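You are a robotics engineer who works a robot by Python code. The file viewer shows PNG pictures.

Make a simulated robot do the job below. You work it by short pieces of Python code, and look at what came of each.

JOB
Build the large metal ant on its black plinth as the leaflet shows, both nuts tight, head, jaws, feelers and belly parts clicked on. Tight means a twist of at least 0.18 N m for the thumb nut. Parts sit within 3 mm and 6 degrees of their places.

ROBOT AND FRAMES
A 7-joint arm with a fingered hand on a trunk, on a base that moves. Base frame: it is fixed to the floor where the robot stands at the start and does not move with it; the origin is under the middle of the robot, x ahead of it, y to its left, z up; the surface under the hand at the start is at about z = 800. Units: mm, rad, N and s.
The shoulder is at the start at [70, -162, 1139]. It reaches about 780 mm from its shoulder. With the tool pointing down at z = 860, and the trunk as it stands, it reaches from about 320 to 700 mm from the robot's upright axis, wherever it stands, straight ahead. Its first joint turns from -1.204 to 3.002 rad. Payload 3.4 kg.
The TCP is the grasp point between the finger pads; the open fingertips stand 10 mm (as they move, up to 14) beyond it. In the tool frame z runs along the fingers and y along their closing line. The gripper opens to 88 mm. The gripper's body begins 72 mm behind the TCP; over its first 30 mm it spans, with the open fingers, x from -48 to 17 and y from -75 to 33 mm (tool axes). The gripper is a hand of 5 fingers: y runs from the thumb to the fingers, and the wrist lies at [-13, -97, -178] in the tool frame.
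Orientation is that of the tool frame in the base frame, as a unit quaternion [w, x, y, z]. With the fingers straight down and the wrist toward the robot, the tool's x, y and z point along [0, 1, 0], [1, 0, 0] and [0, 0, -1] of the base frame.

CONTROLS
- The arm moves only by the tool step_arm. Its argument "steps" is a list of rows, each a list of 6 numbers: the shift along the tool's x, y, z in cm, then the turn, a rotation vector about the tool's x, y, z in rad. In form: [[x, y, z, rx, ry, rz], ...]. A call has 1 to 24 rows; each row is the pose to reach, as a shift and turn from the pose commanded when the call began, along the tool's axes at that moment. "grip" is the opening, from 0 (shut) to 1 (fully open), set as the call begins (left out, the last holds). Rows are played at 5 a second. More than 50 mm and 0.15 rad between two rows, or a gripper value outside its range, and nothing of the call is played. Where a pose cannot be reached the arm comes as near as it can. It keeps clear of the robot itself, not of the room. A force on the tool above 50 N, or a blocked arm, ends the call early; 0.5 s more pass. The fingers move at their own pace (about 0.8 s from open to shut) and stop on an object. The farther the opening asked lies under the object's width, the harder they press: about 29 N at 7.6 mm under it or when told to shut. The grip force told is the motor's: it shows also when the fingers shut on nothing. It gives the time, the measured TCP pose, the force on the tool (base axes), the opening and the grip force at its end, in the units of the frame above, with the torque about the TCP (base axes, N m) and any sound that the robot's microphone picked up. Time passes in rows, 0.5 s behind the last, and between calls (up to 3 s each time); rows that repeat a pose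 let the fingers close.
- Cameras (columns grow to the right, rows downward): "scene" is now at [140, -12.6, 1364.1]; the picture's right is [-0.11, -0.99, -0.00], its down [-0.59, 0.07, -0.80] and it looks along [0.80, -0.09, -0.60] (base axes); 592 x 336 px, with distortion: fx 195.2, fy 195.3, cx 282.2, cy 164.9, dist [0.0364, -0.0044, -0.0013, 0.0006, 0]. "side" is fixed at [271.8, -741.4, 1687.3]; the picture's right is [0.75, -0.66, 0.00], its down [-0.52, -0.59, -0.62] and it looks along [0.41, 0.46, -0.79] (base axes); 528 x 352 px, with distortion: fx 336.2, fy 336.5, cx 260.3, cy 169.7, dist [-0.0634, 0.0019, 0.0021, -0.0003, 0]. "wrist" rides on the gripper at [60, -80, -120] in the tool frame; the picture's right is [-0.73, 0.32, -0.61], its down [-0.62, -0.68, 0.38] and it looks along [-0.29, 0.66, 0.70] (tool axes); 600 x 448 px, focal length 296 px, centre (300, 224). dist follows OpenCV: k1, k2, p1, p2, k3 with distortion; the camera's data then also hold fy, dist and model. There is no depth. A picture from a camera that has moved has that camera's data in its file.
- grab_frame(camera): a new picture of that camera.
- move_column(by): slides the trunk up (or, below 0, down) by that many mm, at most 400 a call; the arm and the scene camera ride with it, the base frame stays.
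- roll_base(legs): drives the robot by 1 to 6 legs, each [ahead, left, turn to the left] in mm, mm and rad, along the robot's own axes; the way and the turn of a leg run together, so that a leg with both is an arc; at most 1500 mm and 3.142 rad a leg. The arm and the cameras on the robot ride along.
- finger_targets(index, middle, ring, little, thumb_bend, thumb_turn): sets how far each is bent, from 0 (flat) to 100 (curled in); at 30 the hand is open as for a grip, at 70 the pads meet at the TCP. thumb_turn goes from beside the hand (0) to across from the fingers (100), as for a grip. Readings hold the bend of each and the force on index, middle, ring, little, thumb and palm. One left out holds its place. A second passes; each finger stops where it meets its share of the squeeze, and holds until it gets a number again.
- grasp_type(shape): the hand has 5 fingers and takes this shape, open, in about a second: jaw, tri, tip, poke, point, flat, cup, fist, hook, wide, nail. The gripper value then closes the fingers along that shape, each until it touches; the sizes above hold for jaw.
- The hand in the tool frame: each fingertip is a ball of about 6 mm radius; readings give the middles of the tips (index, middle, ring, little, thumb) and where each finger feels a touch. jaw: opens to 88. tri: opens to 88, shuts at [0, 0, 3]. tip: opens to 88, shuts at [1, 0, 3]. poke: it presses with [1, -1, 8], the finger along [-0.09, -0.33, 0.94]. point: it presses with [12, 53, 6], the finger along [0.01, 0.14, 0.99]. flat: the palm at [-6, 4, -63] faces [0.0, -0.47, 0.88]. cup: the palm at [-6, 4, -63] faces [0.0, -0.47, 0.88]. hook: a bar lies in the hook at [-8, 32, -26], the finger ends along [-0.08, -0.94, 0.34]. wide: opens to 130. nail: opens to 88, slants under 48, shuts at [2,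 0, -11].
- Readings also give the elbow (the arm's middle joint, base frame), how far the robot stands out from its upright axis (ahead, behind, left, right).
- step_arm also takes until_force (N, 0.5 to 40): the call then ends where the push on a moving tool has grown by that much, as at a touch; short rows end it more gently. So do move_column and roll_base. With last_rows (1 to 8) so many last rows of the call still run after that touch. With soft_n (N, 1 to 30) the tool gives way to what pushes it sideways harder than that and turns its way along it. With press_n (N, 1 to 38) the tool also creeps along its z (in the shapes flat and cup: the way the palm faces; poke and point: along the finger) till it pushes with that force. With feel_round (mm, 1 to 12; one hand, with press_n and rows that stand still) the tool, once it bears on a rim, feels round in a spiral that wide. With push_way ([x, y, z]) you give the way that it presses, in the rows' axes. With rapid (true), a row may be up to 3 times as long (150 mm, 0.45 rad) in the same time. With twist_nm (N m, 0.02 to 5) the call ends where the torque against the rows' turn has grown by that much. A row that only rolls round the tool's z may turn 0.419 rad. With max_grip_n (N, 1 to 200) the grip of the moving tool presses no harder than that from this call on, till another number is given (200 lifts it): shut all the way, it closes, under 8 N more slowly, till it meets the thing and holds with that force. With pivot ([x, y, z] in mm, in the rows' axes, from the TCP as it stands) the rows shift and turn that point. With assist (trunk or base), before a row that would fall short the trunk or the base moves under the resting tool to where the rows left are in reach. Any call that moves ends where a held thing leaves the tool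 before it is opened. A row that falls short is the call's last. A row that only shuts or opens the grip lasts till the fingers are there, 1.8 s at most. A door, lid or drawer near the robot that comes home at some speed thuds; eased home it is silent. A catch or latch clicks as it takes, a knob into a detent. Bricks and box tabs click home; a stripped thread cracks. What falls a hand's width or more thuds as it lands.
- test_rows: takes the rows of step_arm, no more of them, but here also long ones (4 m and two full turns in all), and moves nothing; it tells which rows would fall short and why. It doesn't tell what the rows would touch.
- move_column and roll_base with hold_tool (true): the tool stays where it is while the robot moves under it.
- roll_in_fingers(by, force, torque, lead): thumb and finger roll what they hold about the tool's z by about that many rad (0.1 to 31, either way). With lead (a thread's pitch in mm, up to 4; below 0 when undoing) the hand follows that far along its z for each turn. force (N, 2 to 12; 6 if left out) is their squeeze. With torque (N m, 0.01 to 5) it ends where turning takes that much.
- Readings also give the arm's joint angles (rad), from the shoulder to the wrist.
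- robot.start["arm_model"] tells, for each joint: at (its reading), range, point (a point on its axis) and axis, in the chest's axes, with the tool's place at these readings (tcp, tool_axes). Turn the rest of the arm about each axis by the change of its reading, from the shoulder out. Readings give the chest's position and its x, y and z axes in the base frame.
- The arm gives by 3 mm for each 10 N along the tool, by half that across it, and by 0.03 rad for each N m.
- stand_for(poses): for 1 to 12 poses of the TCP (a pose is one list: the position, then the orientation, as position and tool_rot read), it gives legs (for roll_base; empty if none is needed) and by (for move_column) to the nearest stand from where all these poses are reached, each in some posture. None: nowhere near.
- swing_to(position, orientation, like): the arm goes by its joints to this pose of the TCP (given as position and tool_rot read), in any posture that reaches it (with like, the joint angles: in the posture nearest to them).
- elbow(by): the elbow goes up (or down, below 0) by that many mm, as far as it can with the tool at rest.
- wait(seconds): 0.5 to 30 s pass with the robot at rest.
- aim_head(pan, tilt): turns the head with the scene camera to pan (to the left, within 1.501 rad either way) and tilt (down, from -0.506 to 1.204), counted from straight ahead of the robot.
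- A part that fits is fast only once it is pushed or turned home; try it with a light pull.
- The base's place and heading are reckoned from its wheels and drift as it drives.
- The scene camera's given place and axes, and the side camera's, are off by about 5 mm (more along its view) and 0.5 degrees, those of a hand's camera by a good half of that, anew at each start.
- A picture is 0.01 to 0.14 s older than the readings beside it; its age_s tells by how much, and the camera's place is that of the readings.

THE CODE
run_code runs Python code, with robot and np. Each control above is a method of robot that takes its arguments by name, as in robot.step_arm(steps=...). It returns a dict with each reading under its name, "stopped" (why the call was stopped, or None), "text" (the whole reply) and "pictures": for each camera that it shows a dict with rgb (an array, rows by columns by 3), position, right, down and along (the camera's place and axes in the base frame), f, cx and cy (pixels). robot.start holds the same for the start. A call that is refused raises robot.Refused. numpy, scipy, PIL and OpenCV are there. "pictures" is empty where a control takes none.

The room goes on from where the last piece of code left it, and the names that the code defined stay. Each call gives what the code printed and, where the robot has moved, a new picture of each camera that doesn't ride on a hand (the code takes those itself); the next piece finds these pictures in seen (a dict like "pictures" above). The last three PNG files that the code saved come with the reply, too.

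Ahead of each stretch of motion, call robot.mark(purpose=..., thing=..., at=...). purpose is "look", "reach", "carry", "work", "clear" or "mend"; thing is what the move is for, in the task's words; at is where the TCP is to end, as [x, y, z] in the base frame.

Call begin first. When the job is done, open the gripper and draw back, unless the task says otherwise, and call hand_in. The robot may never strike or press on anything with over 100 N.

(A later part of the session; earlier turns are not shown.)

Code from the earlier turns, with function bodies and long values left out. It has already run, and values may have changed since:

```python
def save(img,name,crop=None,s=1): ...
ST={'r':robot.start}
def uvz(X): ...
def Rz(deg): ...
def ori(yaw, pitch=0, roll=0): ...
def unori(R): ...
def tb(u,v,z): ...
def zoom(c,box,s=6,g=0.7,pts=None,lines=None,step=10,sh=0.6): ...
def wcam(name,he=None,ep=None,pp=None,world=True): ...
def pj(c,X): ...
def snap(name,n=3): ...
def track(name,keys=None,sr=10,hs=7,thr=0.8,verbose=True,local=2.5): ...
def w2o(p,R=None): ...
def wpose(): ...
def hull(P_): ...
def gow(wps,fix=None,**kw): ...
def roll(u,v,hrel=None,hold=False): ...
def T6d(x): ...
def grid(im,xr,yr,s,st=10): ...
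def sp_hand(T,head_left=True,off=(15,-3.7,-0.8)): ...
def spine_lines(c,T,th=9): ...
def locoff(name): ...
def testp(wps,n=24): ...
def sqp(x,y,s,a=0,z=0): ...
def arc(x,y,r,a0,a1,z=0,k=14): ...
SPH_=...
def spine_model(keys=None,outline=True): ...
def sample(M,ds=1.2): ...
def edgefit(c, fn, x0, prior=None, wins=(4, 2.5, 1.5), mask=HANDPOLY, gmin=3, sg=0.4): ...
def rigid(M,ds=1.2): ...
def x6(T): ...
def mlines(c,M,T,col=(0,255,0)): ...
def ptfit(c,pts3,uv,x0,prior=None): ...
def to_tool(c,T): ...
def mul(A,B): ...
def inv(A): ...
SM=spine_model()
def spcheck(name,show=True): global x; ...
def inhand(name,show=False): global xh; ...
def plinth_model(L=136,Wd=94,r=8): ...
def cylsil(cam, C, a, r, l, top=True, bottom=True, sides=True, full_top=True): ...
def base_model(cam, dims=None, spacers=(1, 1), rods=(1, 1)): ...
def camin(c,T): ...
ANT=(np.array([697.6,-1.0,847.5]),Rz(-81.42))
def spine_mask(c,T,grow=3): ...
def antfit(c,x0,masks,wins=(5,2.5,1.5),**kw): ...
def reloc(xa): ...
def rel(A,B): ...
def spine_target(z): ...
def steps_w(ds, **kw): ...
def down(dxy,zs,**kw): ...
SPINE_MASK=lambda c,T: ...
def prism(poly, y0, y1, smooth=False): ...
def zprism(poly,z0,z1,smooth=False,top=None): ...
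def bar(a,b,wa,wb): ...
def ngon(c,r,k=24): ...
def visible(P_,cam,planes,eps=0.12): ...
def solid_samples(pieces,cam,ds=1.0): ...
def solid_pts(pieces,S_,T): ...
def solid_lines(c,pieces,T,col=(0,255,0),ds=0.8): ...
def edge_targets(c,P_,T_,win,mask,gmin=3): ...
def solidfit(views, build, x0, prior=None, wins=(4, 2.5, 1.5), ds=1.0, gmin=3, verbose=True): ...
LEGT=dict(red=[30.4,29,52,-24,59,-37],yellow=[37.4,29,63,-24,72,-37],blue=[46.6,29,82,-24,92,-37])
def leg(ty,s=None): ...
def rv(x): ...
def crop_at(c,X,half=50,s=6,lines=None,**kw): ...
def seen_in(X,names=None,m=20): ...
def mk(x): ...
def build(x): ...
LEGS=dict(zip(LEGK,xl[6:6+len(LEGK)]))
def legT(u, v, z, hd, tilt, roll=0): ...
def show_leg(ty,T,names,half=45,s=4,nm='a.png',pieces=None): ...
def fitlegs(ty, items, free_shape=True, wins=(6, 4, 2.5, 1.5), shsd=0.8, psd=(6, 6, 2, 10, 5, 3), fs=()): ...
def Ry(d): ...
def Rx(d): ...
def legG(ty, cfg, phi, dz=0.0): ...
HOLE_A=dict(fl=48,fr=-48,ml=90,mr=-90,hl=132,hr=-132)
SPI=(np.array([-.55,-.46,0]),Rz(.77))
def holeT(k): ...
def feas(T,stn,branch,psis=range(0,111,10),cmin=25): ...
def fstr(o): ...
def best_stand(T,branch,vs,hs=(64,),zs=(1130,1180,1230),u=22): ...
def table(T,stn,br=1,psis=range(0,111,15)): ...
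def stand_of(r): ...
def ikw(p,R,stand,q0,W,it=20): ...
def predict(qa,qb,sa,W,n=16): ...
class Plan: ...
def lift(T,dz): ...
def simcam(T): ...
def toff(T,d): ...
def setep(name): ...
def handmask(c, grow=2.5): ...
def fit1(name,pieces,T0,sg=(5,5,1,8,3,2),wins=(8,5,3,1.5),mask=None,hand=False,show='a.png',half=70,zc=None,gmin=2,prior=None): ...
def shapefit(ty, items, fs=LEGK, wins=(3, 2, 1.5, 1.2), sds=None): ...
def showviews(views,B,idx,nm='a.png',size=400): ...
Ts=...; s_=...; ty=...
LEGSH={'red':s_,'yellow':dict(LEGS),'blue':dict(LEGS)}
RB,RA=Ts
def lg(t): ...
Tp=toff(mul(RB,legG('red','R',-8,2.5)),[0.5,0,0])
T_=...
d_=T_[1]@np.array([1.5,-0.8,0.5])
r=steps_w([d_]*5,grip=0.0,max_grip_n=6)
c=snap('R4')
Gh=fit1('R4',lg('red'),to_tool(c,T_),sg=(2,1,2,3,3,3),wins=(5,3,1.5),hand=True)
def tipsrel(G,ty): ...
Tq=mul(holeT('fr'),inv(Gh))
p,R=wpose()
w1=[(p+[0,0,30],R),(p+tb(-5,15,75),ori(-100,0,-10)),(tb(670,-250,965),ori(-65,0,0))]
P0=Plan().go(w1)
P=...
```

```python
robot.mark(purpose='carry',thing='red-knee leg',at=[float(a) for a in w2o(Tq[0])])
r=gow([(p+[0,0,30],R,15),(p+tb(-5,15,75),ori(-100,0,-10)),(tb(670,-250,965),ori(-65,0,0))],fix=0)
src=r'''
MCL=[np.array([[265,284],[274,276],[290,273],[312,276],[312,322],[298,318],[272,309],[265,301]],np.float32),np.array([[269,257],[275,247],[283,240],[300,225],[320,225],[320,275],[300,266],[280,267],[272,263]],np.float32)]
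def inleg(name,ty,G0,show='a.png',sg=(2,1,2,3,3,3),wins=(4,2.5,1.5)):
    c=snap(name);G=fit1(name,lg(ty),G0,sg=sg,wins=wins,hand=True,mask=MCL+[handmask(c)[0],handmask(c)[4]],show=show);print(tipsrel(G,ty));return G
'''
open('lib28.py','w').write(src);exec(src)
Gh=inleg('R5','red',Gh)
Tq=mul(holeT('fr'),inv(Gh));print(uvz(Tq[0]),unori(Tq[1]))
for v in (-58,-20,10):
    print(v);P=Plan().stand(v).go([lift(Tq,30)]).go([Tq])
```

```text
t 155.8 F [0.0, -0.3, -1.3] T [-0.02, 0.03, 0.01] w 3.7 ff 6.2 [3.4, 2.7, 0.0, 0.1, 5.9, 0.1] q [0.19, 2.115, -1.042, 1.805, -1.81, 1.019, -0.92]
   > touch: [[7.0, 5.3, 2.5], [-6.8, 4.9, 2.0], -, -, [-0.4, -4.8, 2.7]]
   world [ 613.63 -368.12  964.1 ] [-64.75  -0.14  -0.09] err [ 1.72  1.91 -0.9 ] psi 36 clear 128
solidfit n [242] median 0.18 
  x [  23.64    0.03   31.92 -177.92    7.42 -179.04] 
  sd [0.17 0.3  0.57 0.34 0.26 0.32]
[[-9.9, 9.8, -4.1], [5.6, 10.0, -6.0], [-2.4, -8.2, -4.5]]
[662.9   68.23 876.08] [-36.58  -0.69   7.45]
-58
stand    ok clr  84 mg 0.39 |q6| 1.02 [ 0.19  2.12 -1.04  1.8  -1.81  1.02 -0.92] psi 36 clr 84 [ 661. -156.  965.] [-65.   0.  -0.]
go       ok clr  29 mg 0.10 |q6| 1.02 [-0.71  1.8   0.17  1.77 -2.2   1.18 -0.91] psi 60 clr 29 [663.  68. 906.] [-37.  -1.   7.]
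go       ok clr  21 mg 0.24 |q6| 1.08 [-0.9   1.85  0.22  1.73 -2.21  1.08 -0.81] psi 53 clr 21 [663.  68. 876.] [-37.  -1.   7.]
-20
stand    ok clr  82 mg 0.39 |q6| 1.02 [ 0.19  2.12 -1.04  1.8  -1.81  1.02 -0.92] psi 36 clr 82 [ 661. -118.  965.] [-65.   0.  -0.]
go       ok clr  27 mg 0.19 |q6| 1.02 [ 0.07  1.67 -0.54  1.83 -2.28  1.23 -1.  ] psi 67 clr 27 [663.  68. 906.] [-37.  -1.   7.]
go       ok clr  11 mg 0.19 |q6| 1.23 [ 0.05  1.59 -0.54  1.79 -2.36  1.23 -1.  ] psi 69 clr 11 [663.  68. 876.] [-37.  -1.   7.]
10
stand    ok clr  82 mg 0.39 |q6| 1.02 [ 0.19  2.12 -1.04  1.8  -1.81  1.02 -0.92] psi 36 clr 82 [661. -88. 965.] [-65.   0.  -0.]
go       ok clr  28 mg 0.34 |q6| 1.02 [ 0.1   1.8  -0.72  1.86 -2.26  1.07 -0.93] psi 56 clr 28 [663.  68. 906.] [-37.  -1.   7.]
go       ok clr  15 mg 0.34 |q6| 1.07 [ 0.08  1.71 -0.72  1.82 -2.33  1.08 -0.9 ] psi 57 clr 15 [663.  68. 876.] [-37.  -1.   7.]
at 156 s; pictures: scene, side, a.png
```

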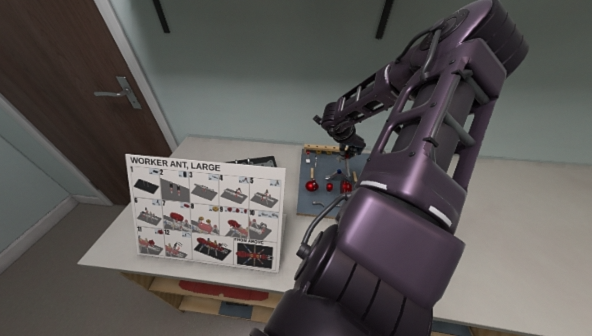

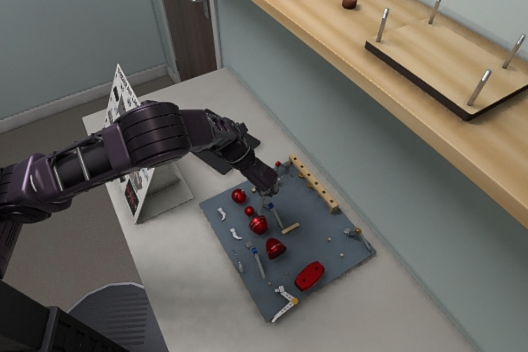

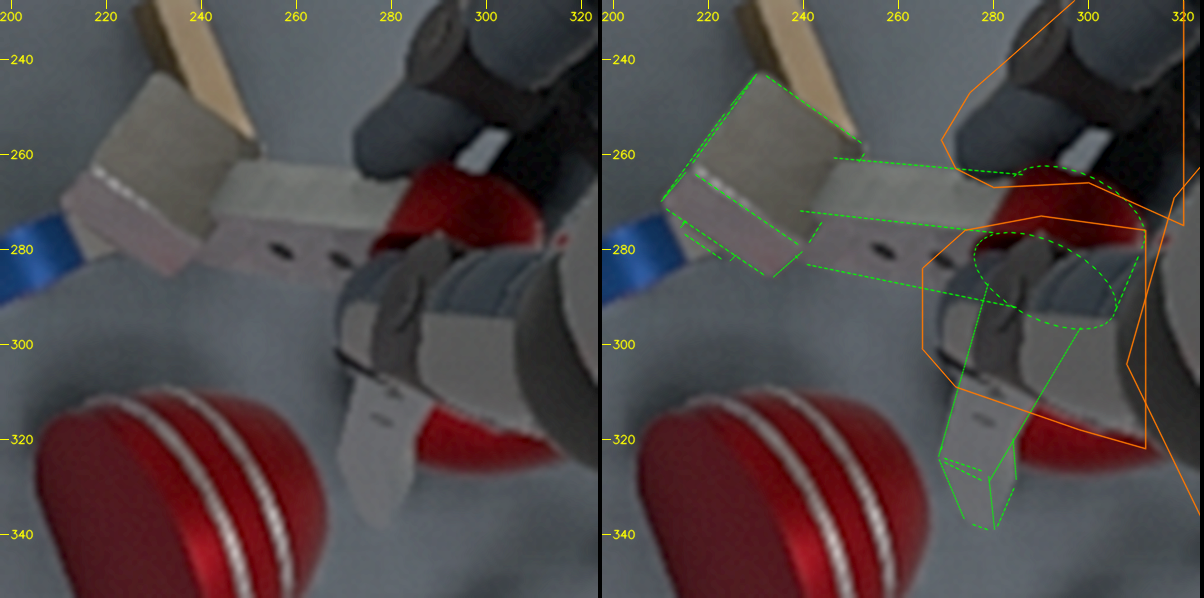

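```python
for v in (10,60,110):
    print(v);P=Plan().stand(v);P.copy().go([lift(Tq,30),Tq]);P.copy().elbow(15).go([lift(Tq,30),Tq])
    Plan().stand(v,hold=True).go([(tb(670,-60,950),ori(-50,0,3)),lift(Tq,30),Tq])
for v in (10,60): Plan().go([(tb(680,-150,950),ori(-37,0,5))]).stand(v).go([lift(Tq,30),Tq])
```

```text
10
stand    ok clr  82 mg 0.39 |q6| 1.02 [ 0.19  2.12 -1.04  1.8  -1.81  1.02 -0.92] psi 36 clr 82 [661. -88. 965.] [-65.   0.  -0.]
go       ok clr  15 mg 0.34 |q6| 1.02 [ 0.08  1.71 -0.72  1.82 -2.33  1.08 -0.9 ] psi 57 clr 15 [663.  68. 876.] [-37.  -1.   7.]
elb+31   ok clr  82 mg 0.31 |q6| 0.71 [-0.2   2.26 -0.98  1.8  -1.65  0.71 -0.86] psi 15 clr 82 [661. -88. 965.] [-65.   0.  -0.]
go       ok clr  22 mg 0.31 |q6| 0.70 [-0.52  1.97 -0.42  1.82 -2.28  0.82 -0.63] psi 34 clr 22 [663.  68. 876.] [-37.  -1.   7.]
stand    ok clr 128 mg 0.37 |q6| 0.58 [ 0.35  2.19 -1.57  1.6  -1.71  0.58 -1.23] psi 20 clr 128 [ 665. -247.  965.] [-65.   0.  -0.]
go       ok clr  14 mg 0.32 |q6| 0.58 [ 0.19  1.7  -0.81  1.82 -2.34  1.09 -0.92] psi 59 clr 14 [663.  68. 876.] [-37.  -1.   7.]
60
stand    ok clr  83 mg 0.39 |q6| 1.02 [ 0.19  2.12 -1.04  1.8  -1.81  1.02 -0.92] psi 36 clr 83 [661. -38. 965.] [-65.   0.  -0.]
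go       ok clr  19 mg 0.40 |q6| 0.88 [ 0.16  1.84 -0.98  1.85 -2.36  0.89 -0.8 ] psi 45 clr 19 [663.  68. 876.] [-37.  -1.   7.]
elb+31   ok clr  83 mg 0.31 |q6| 0.71 [-0.2   2.26 -0.98  1.8  -1.65  0.71 -0.86] psi 15 clr 83 [661. -38. 965.] [-65.   0.  -0.]
go       ok clr  21 mg 0.31 |q6| 0.66 [-0.27  1.96 -0.74  1.85 -2.38  0.74 -0.59] psi 30 clr 21 [663.  68. 876.] [-37.  -1.   7.]
stand    ok clr 123 mg 0.37 |q6| 0.48 [ 0.44  2.18 -1.73  1.47 -1.58  0.48 -1.43] psi 17 clr 123 [ 665. -247.  965.] [-65.   0.  -0.]
go       ok clr  17 mg 0.37 |q6| 0.48 [ 0.3   1.82 -1.08  1.85 -2.37  0.92 -0.85] psi 48 clr 17 [663.  68. 876.] [-37.  -1.   7.]
110
stand    ok clr  83 mg 0.39 |q6| 1.02 [ 0.19  2.12 -1.04  1.8  -1.81  1.02 -0.92] psi 36 clr 83 [661.  12. 965.] [-65.   0.  -0.]
go       ok clr  18 mg 0.40 |q6| 0.73 [ 0.26  1.92 -1.22  1.85 -2.44  0.73 -0.74] psi 36 clr 18 [663.  68. 876.] [-37.  -1.   7.]
elb+31   ok clr  83 mg 0.31 |q6| 0.71 [-0.2   2.26 -0.98  1.8  -1.65  0.71 -0.86] psi 15 clr 83 [661.  12. 965.] [-65.   0.  -0.]
go       ok clr  20 mg 0.31 |q6| 0.60 [-0.08  1.98 -1.03  1.85 -2.5   0.63 -0.54] psi 25 clr 20 [663.  68. 876.] [-37.  -1.   7.]
stand    ok clr 115 mg 0.37 |q6| 0.45 [ 0.6   2.16 -1.89  1.3  -1.4   0.45 -1.72] psi 19 clr 115 [ 665. -247.  965.] [-65.   0.  -0.]
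go       ok clr  17 mg 0.37 |q6| 0.39 [ 0.42  1.9  -1.32  1.85 -2.43  0.77 -0.81] psi 40 clr 17 [663.  68. 876.] [-37.  -1.   7.]
go       ok clr  84 mg 0.40 |q6| 0.88 [ 0.18  2.02 -0.91  1.87 -2.11  0.88 -1.01] psi 44 clr 84 [ 680. -150.  950.] [-37.   0.   5.]
stand    ok clr  60 mg 0.53 |q6| 0.88 [ 0.18  2.02 -0.91  1.87 -2.11  0.88 -1.01] psi 44 clr 60 [676.   9. 950.] [-37.   0.   5.]
go       ok clr  15 mg 0.33 |q6| 0.89 [ 0.11  1.71 -0.75  1.82 -2.33  1.08 -0.91] psi 58 clr 15 [663.  68. 876.] [-37.  -1.   7.]
go       ok clr  84 mg 0.40 |q6| 0.88 [ 0.18  2.02 -0.91  1.87 -2.11  0.88 -1.01] psi 44 clr 84 [ 680. -150.  950.] [-37.   0.   5.]
stand    ok clr  60 mg 0.53 |q6| 0.88 [ 0.18  2.02 -0.91  1.87 -2.11  0.88 -1.01] psi 44 clr 60 [676.  59. 950.] [-37.   0.   5.]
go       ok clr  18 mg 0.50 |q6| 0.88 [ 0.17  1.84 -0.99  1.85 -2.36  0.89 -0.81] psi 45 clr 18 [663.  68. 876.] [-37.  -1.   7.]
at 156 s; pictures: none, as the robot has not moved
```

```python
r=roll(22,60)
c=snap('R6');SMW=mul(ANT,SPI)
save(zoom(c,(0,0,600,448),2,lines=mlines(c,SM,SMW)+mlines(c,base_model(camin(c,ANT)),ANT,(255,255,0)),step=50),'a.png')
Plan().go([lift(Tq,40)]).go([Tq])
```

```text
t 158.1 F [0.6, -0.3, 0.9] T [0.0, -0.03, -0.03] w 4.0 ff 4.2 [3.7, 1.9, 0.1, 0.1, 5.4, 0.0] q [0.19, 2.115, -1.042, 1.803, -1.81, 1.018, -0.922]
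   > touch: [[6.1, 5.0, 3.2], [-7.0, 3.7, 3.2], -, -, [0.6, -5.1, 2.5]]
stand uv [  25.95   57.62 1184.1 ] hrel 64.09966650619273 elbow [417.9, -167.2, 1324.7]
   world [ 649.4  -163.49  964.3 ] [668.46 -40.08 964.3 ] [-64.64  -0.02  -0.11] stand [  27.27   56.69   64.75 1184.1 ]
go       ok clr  32 mg 0.40 |q6| 0.89 [ 0.19  1.95 -0.97  1.93 -2.27  0.89 -0.84] psi 44 clr 32 [663.  68. 916.] [-37.  -1.   7.]
go       ok clr  19 mg 0.49 |q6| 0.89 [ 0.17  1.84 -0.99  1.87 -2.38  0.9  -0.78] psi 44 clr 19 [663.  68. 876.] [-37.  -1.   7.]
at 158 s; pictures: scene, side, a.png
```

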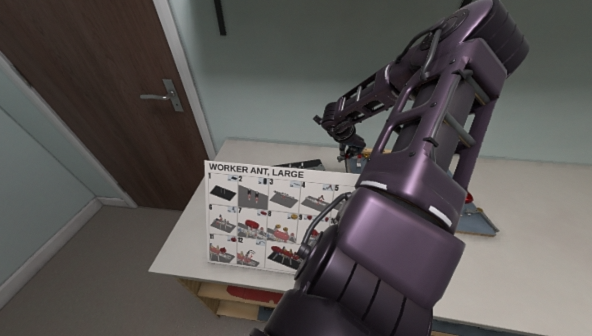

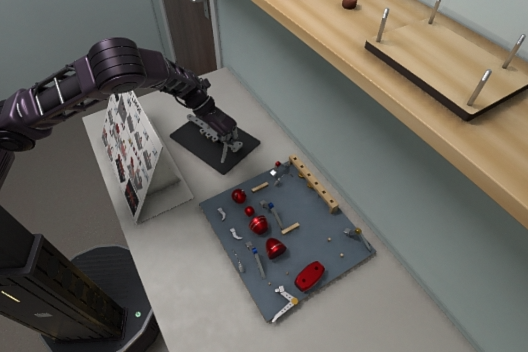

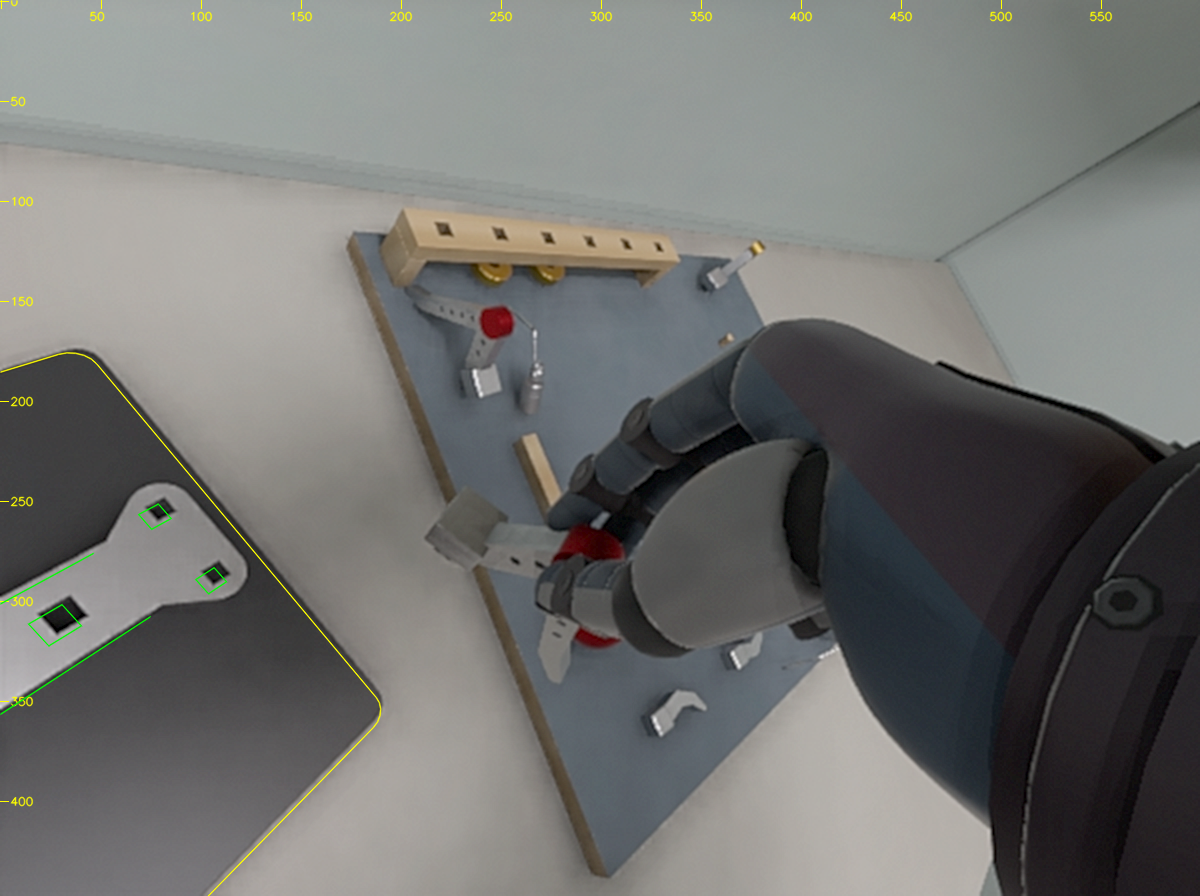

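```python
track('R6',sr=8);setep('R6')
Tq=mul(holeT('fr'),inv(Gh))
r=gow([(lift(Tq,50)[0]+tb(0,-15,0),Tq[1]),lift(Tq,28)],v=30)
Gh=inleg('R7','red',Gh)
c=wcam('R7')
src=r'''
def hullmask(c,pieces,T,grow=2.5):
    out=[]
    for p_ in pieces:
        hh=hull(pj(c,p_['V']@T[1].T+T[0]));m=hh[:-1].mean(0);out.append(hh+(hh-m)/np.linalg.norm(hh-m,axis=1)[:,None]*grow)
    return out
PLACED=[]
def spinefit(name,held=None,T0=None,wins=(6,3,1.5),show='b.png',box=(60,120,420,448),keys=None,extra=[]):
    c=wcam(name);T0=mul(ANT,SPI) if T0 is None else T0;m=handmask(c)+list(extra)
    if held is not None: m+=hullmask(c,held[0],mul((c['tp'],c['tR']),held[1]))
    for P_,Tr in PLACED: m+=hullmask(c,P_,mul(T0,Tr),3.5)
    for x_ in (-24,24): m+=hullmask(c,[zprism(ngon((x_,0),4.2,12),0,46)],T0,3)
    x0=x6(T0);M=spine_model(keys)
    x=edgefit(c,rigid(M,.8),x0,lambda x:(x-np.r_[x0[:2],847,x0[3],0,0])/[5,5,1.5,1.5,.25,.25],wins=wins,mask=m,gmin=2);T=T6d(x)
    if show: save(zoom(c,box,3,lines=mlines(c,M,T)+([] if held is None else solid_lines(c,held[0],mul((c['tp'],c['tR']),held[1]),(255,255,0))),step=20),show)
    return T
def legerr(name,G,Ts,k):
    c=wcam(name);H=mul(Ts,(np.r_[SPH_[k],0.],Rz(HOLE_A[k])));L=mul((c['tp'],c['tR']),G);E=mul(inv(H),L)
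    print('leg in hole frame',x6(E),'peg tip',(E[0]+E[1]@[0,0,-11.7]).round(2));return H,L,E
'''
open('lib29.py','w').write(src);exec(src)
Ts_=spinefit('R7',(lg('red'),Gh));H,L,E=legerr('R7',Gh,Ts_,'fr')
```

```text
track R6 14 of 17 ep [3.34 9.51] 0.65 rms 0.84 ['rack_h1', 'rack_h2', 'rack_h3', 'st1a', 'st1b', 'rA1', 'rA2', 'rA3', 'rA4', 'j1a', 'j1t', 'j2a', 'rack_h5', 'rack_h6']
ep [3.08 9.67] 0.68
t 160.2 F [-0.2, 0.1, -0.3] T [0.0, 0.0, 0.01] w 5.0 ff 4.2 [3.2, 1.7, 0.1, 0.0, 4.6, 0.0] q [0.202, 1.923, -0.997, 1.92, -2.314, 0.892, -0.819]
   > touch: [[6.1, 4.6, 2.5], [-7.0, 3.8, 4.1], -, -, [0.4, -4.8, 3.4]]
   world [664.19 -56.59 903.5 ] [-36.8   -0.86   7.59] err [ 0.14 -0.56 -0.58] psi 44 clear 28
solidfit n [260] median 0.24 
  x [  23.53    0.54   32.45 -177.92    6.76 -179.91] 
  sd [0.18 0.3  0.56 0.32 0.24 0.32]
[[-8.9, 9.0, -2.8], [5.3, 9.1, -5.0], [-2.8, -9.1, -3.8]]
edgefit n 546 median 0.20 x [697.88   0.12 846.41 -80.66   0.07   0.67] sd [0.08 0.04 0.22 0.06 0.16 0.29]
leg in hole frame [ 1.04  0.95 28.33 -0.22  0.24 -1.44] peg tip [ 0.99  0.65 16.63]
at 160 s; pictures: scene, side, a.png, b.png
```

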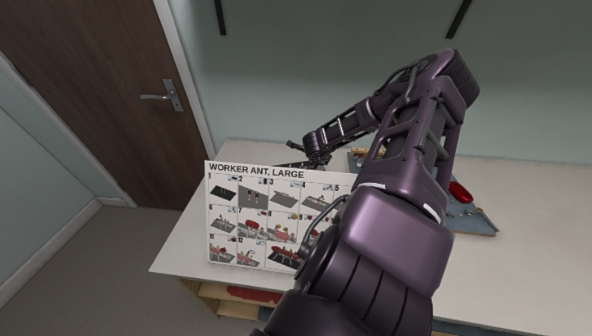

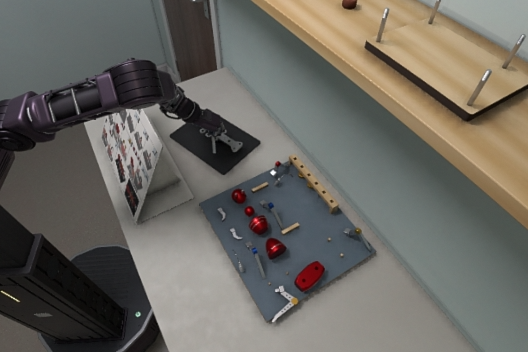

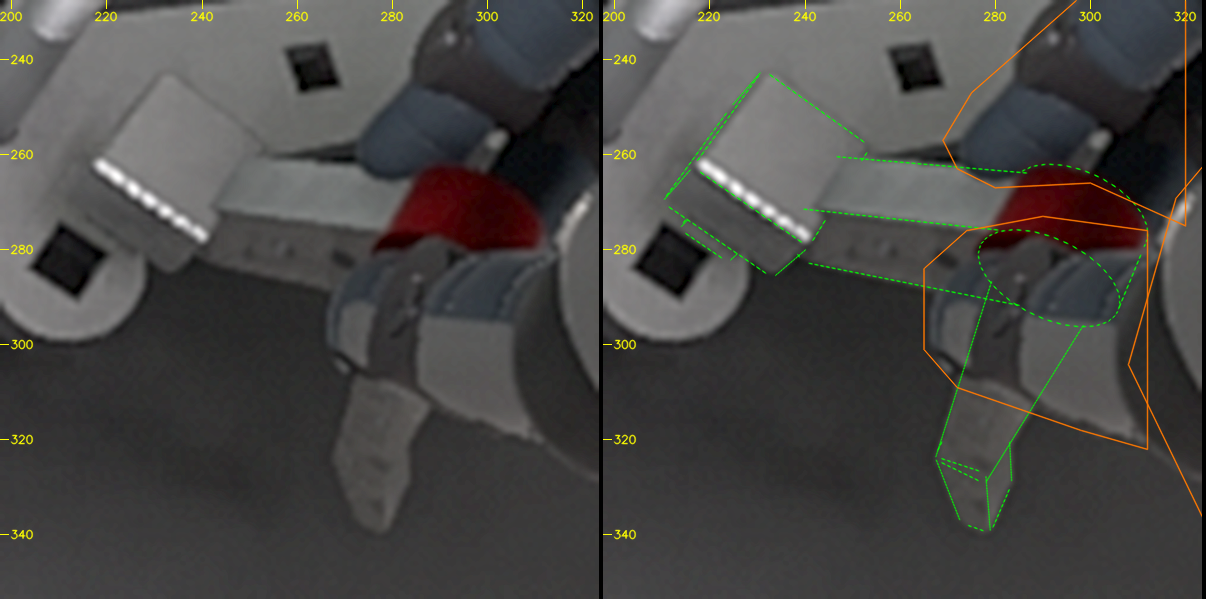

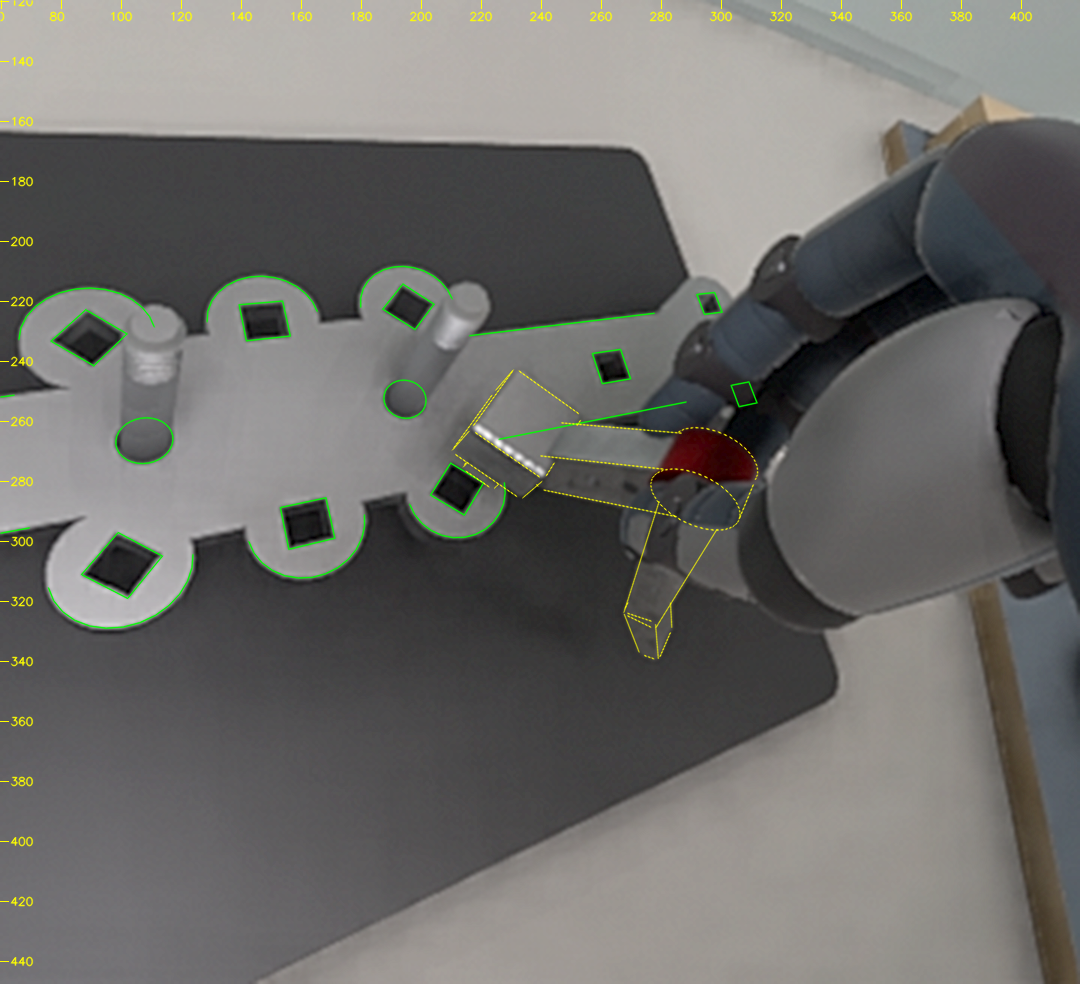

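```python
c=wcam('R7')
for k in ('fr','hr','mr','fl','hl','ml','head'):
    x_,y_=SPH_[k];a0=45 if abs(x_)==30 else 0
    def fn(x):
        L_=sqp(x_+x[0],y_+x[1],x[2],x[3]);ts=np.linspace(.2,.8,8)[:,None];P_=np.vstack([a+(b-a)*ts for a,b in zip(L_[:-1],L_[1:])]);T_=np.vstack([np.tile((b-a)/np.linalg.norm(b-a),(8,1)) for a,b in zip(L_[:-1],L_[1:])])
        return P_@Ts_[1].T+Ts_[0],T_@Ts_[1].T
    print(k,end=' ');edgefit(c,fn,[0,0,8.3,a0],wins=(1.5,1.2),mask=None)
save(zoom(c,(70,190,250,330),7,step=20),'a.png')
```

```text
fr edgefit n 32 median 0.02 x [ 0.02  0.08  7.98 42.25] sd [0.13 0.13 0.18 3.38]
hr edgefit n 32 median 0.05 x [-0.02  0.14  8.1  47.97] sd [0.1  0.1  0.14 2.49]
mr edgefit n 32 median 0.06 x [ 0.01  0.09  8.06 -0.12] sd [0.11 0.12 0.16 2.91]
fl edgefit n 32 median 0.03 x [-0.08 -0.2   7.88 48.18] sd [0.14 0.15 0.2  3.78]
hl edgefit n 32 median 0.03 x [ 0.05 -0.11  8.07 42.05] sd [0.11 0.11 0.16 2.83]
ml edgefit n 32 median 0.05 x [-0.   -0.11  8.04 -0.47] sd [0.12 0.15 0.18 3.32]
head edgefit n 32 median 0.07 x [-0.07  0.01  7.91  0.36] sd [0.18 0.17 0.25 4.54]
at 160 s; pictures: a.png
```

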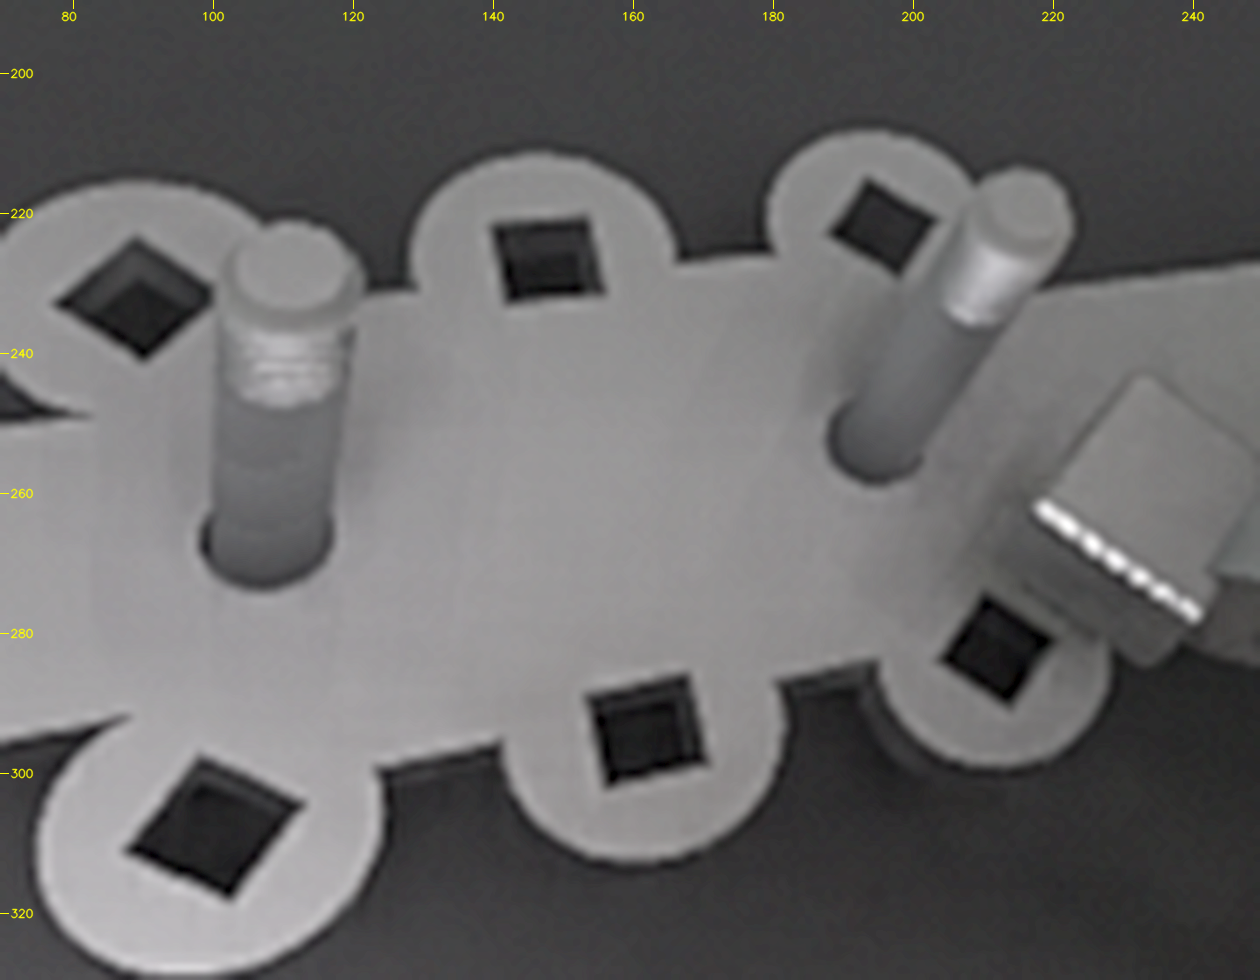

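```python
src=r'''
for k in ('fl','ml','hl'): SPH_[k]=(SPH_[k][0],21.9)
for k in ('fr','mr','hr'): SPH_[k]=(SPH_[k][0],-21.9)
def spine_model(keys=None,outline=True):
    M=[]
    for k,(x,y) in SPH_.items():
        if keys is not None and k not in keys: continue
        if k in ('rt','rh'): continue
        elif k[0]=='j': M.append(sqp(x,y,6.05))
        else: M.append(sqp(x,y,8.03,HOLE_A.get(k,0)))
        if k in HOLE_A: M.append(arc(x,y,10.55,5,175) if y>0 else arc(x,y,10.55,185,355))
    if outline:
        for s in (1,-1): M+=[np.array([[42,13*s,0],[94,13*s,0]]),np.array([[-42,12.2*s,0],[-118,11.1*s,0]])]
    return M
def tgt(H,G,h,dx=0,dy=0): return mul(mul(H,(np.array([dx,dy,h],float),np.eye(3))),inv(G))
'''
open('lib30.py','w').write(src);exec(src)
Ts_=spinefit('R7',(lg('red'),Gh),Ts_,wins=(2,1.5),show=None);H,L,E=legerr('R7',Gh,Ts_,'fr')
Gm=T6d([23.57,0.35,32.3,-177.9,7.1,-179.5])
r=gow([tgt(H,Gm,14.5)],v=6,fix=0)
Gh=inleg('R8','red',Gm);Ts_=spinefit('R8',(lg('red'),Gh),Ts_,wins=(3,1.5));H,L,E=legerr('R8',Gh,Ts_,'fr');legerr('R8',Gm,Ts_,'fr');
```

```text
edgefit n 612 median 0.14 x [697.8    0.13 846.56 -80.64   0.16   0.91] sd [0.07 0.04 0.19 0.05 0.14 0.24]
leg in hole frame [ 0.96  0.98 28.31 -0.24  0.01 -1.52] peg tip [ 0.95  0.67 16.62]
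t 161.7 F [-0.2, 0.3, -0.3] T [-0.01, -0.01, 0.0] w 4.3 ff 4.3 [3.1, 1.5, 0.0, 0.0, 4.4, 0.1] q [0.197, 1.885, -1.007, 1.915, -2.381, 0.909, -0.778]
   > touch: [[6.0, 5.0, 3.2], [-7.3, 4.5, 2.9], -, -, [0.1, -5.9, 3.7]]
   world [664.45 -53.39 889.6 ] [-36.26   0.3    7.79] err [0.56 1.73 0.21] psi 44 clear 20
solidfit n [252] median 0.24 
  x [  22.91    1.38   33.69 -177.57    6.61 -179.84] 
  sd [0.21 0.33 0.62 0.38 0.26 0.36]
[[-9.4, 8.3, -1.4], [4.7, 8.5, -3.6], [-3.2, -9.8, -2.4]]
edgefit n 581 median 0.15 x [698.73   1.37 845.7  -80.69  -0.05   0.88] sd [0.08 0.04 0.18 0.06 0.13 0.21]
leg in hole frame [ 0.36  0.38 13.94  0.01  0.57 -0.49] peg tip [0.25 0.27 2.24]
leg in hole frame [-0.08 -0.67 15.41  0.34  0.08 -0.11] peg tip [-0.09 -0.69  3.71]
at 162 s; pictures: scene, side, a.png, b.png
```

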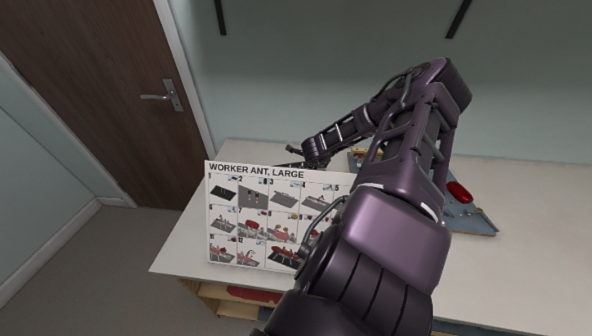

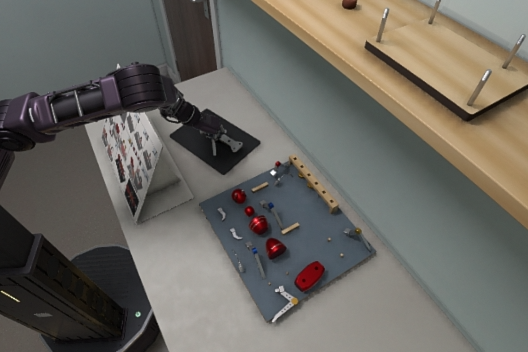

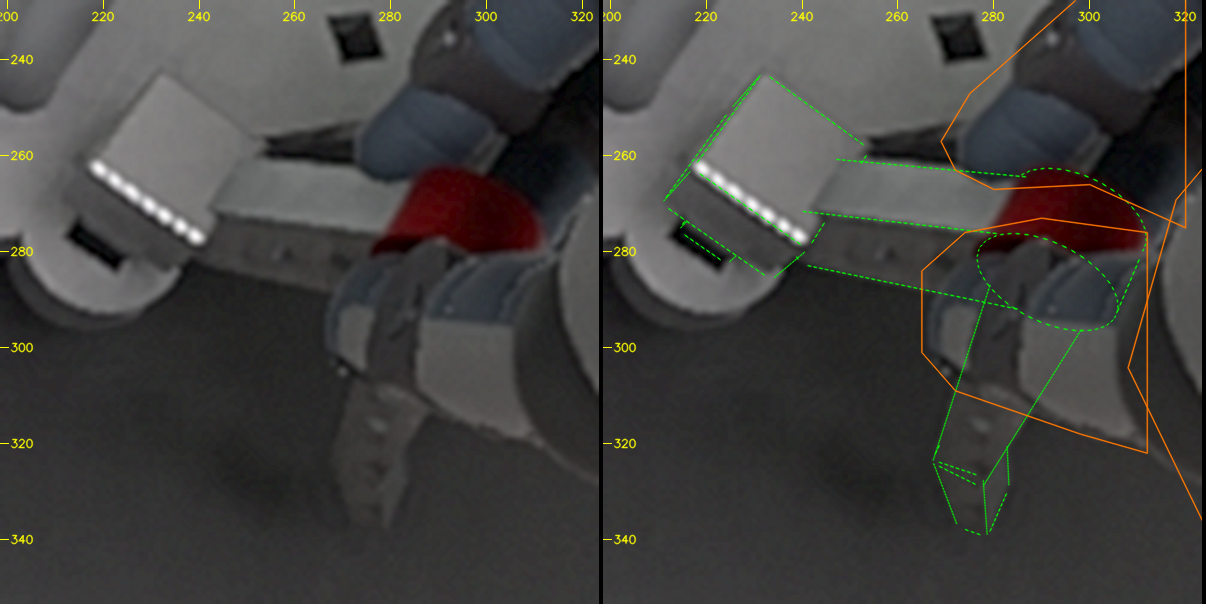

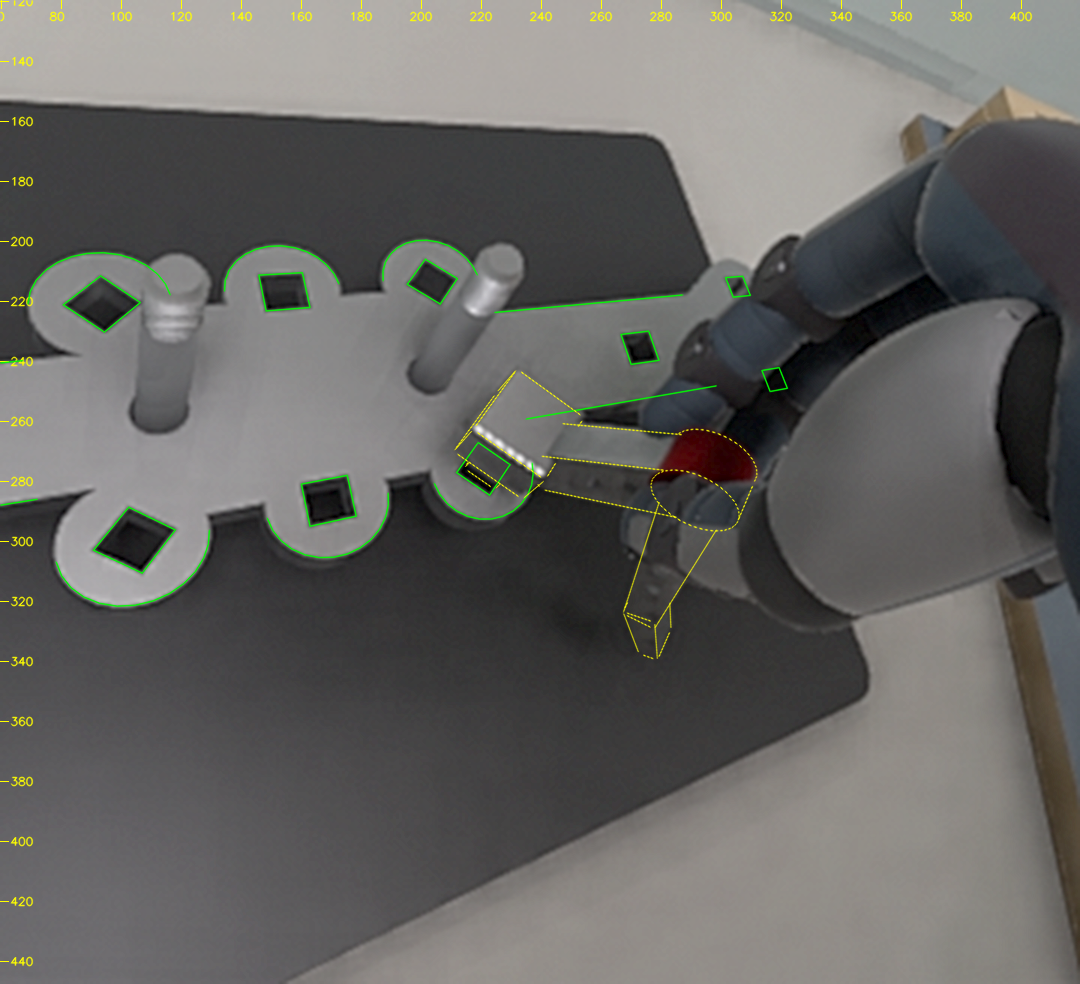

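```python
src=r'''
def inleg(name,ty,G0,show='a.png',sg=(2,2,2,3,3,3),wins=(4,2.5,1.5),new=True):
    c=snap(name) if new else wcam(name);t=np.array(c['r']['fingertips'])[[0,1,4]]
    def pr(x):
        G=T6d(x);y=(t-G[0])@G[1][:,1];return [((y[0]+y[1])/2+y[2]-0.3*np.sign(y[0]))/.35]
    G=fit1(name,lg(ty),G0,sg=sg,wins=wins,hand=True,mask=MCL+[handmask(c)[0],handmask(c)[4]],show=show,prior=pr);print(tipsrel(G,ty));return G
def hsteps(H,dxy,zs,**kw): return steps_w([H[1]@np.r_[dxy,-z] for z in zs],**kw)
'''
open('lib31.py','w').write(src);exec(src)
Gh=inleg('R8','red',Gm,new=False,show=None);H,L,E=legerr('R8',Gh,Ts_,'fr');tip=E[0]+E[1]@[0,0,-11.7]
r=hsteps(H,-tip[:2],[1,2.5,4,6,8])
Gh2=inleg('R9','red',Gh);Ts_=spinefit('R9',(lg('red'),Gh2),Ts_,wins=(3,1.5));H,L,E=legerr('R9',Gh2,Ts_,'fr')
```

```text
solidfit n [249] median 0.22 
  x [  23.65    0.54   32.25 -177.9     6.48 -179.62] 
  sd [0.14 0.25 0.39 0.35 0.24 0.29]
[[-8.9, 9.2, -2.9], [5.3, 9.3, -5.0], [-2.8, -8.9, -3.8]]
leg in hole frame [-0.15 -0.48 15.47  0.33  0.7  -0.23] peg tip [-0.3  -0.53  3.77]
t 163.8 F [-1.0, -0.5, -0.1] T [0.05, -0.02, -0.02] w 3.0 ff 4.6 [2.5, 2.3, 0.1, 0.1, 4.8, 0.1] q [0.192, 1.862, -1.012, 1.899, -2.402, 0.908, -0.768]
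   > touch: [[6.4, 5.2, 2.9], [-7.2, 4.8, 3.8], -, -, [0.2, -4.5, 3.3]]
   moved [-0.7  -0.01 -7.  ] world [663.75 -53.4  882.6 ] [-36.25   0.15   7.74] clear 18
solidfit n [163] median 0.41 
  x [  24.75    1.84   31.49 -175.37    6.7  -179.  ] 
  sd [0.15 0.25 0.42 0.47 0.44 0.4 ]
[[-9.6, 8.3, -5.0], [6.0, 9.9, -6.4], [-0.5, -8.7, -5.0]]
edgefit n 569 median 0.15 x [697.46   1.83 847.04 -80.63   0.     0.78] sd [0.08 0.04 0.18 0.06 0.13 0.21]
leg in hole frame [-1.07  1.28  7.98 -2.22  0.42  0.03] peg tip [-1.15  1.29 -3.72]
at 164 s; pictures: scene, side, a.png, b.png
```

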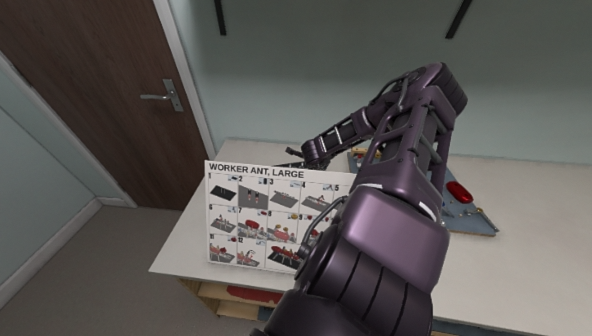

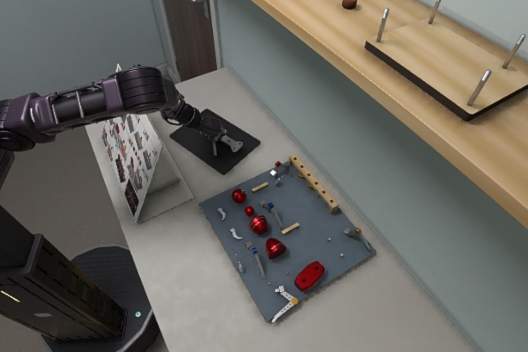

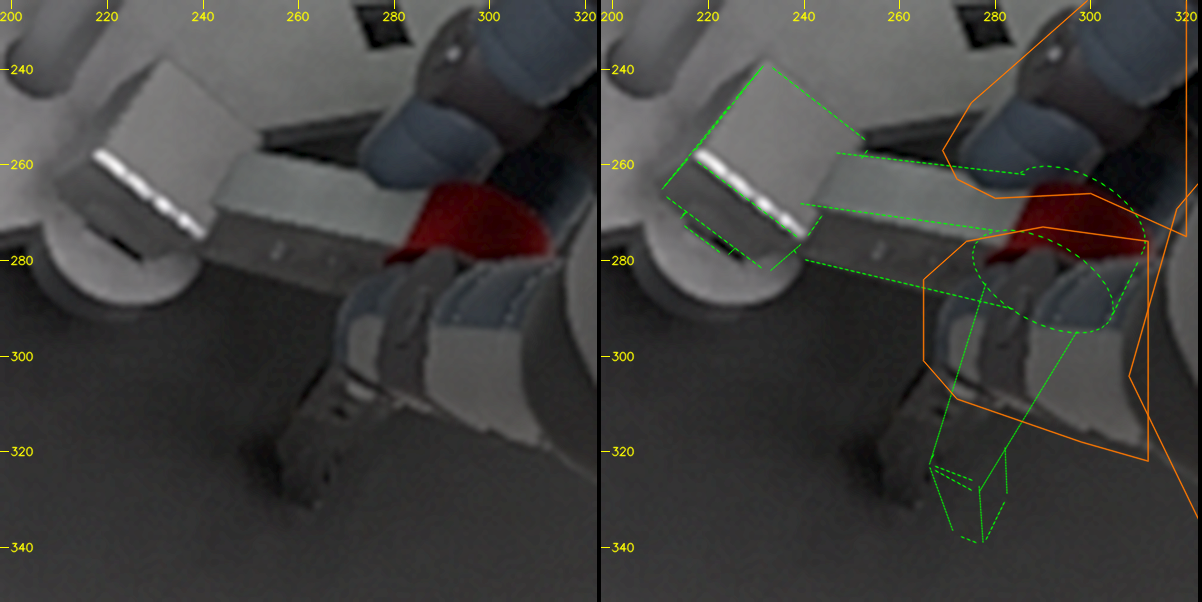

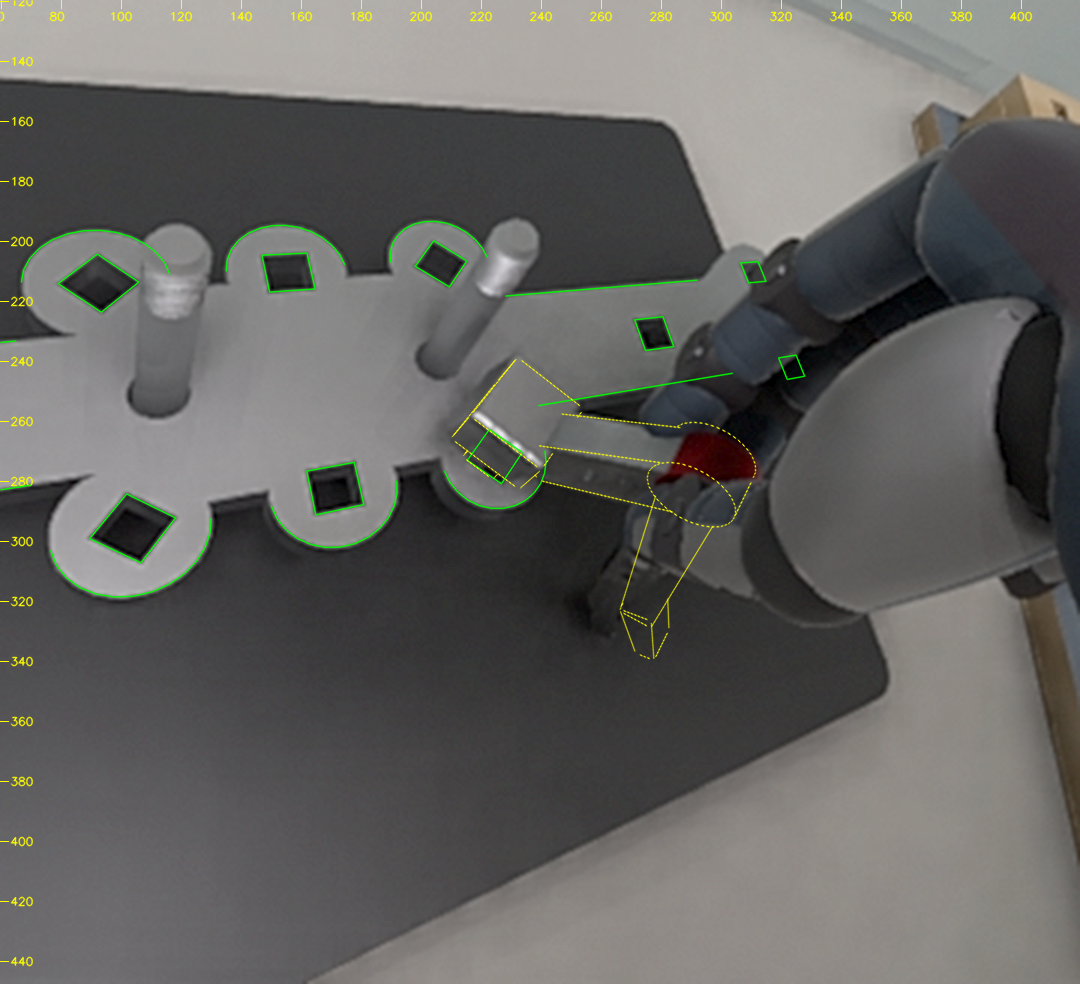

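```python
def pivot(G,ty,th): K=np.array([LEGT[ty][0]-2,0,LEGT[ty][1]-4]);return mul(G,(K-Ry(th)@K,Ry(th)))
G0=pivot(Gh,'red',8);G0=(G0[0]+[-2.5,0.5,0],G0[1])
Gh2=inleg('R9','red',G0,new=False,wins=(5,3,2,1.5));H,L,E=legerr('R9',Gh2,Ts_,'fr')
c=wcam('R9');save(zoom(c,(195,225,325,350),9,g=0.5,lines=[(pj(c,sqp(0,0,8.2)@H[1].T+H[0]),(255,0,0))]),'b.png')
```

```text
solidfit n [164] median 0.26 
  x [  26.3     1.21   30.12 -177.04    0.97 -179.15] 
  sd [0.15 0.27 0.42 0.42 0.34 0.34]
[[-10.5, 8.5, -4.5], [5.2, 9.6, -4.4], [-1.9, -8.8, -3.7]]
leg in hole frame [-2.41  0.61  9.53 -0.64  6.18  0.08] peg tip [-3.67  0.64 -2.1 ]
at 164 s; pictures: a.png, b.png
```

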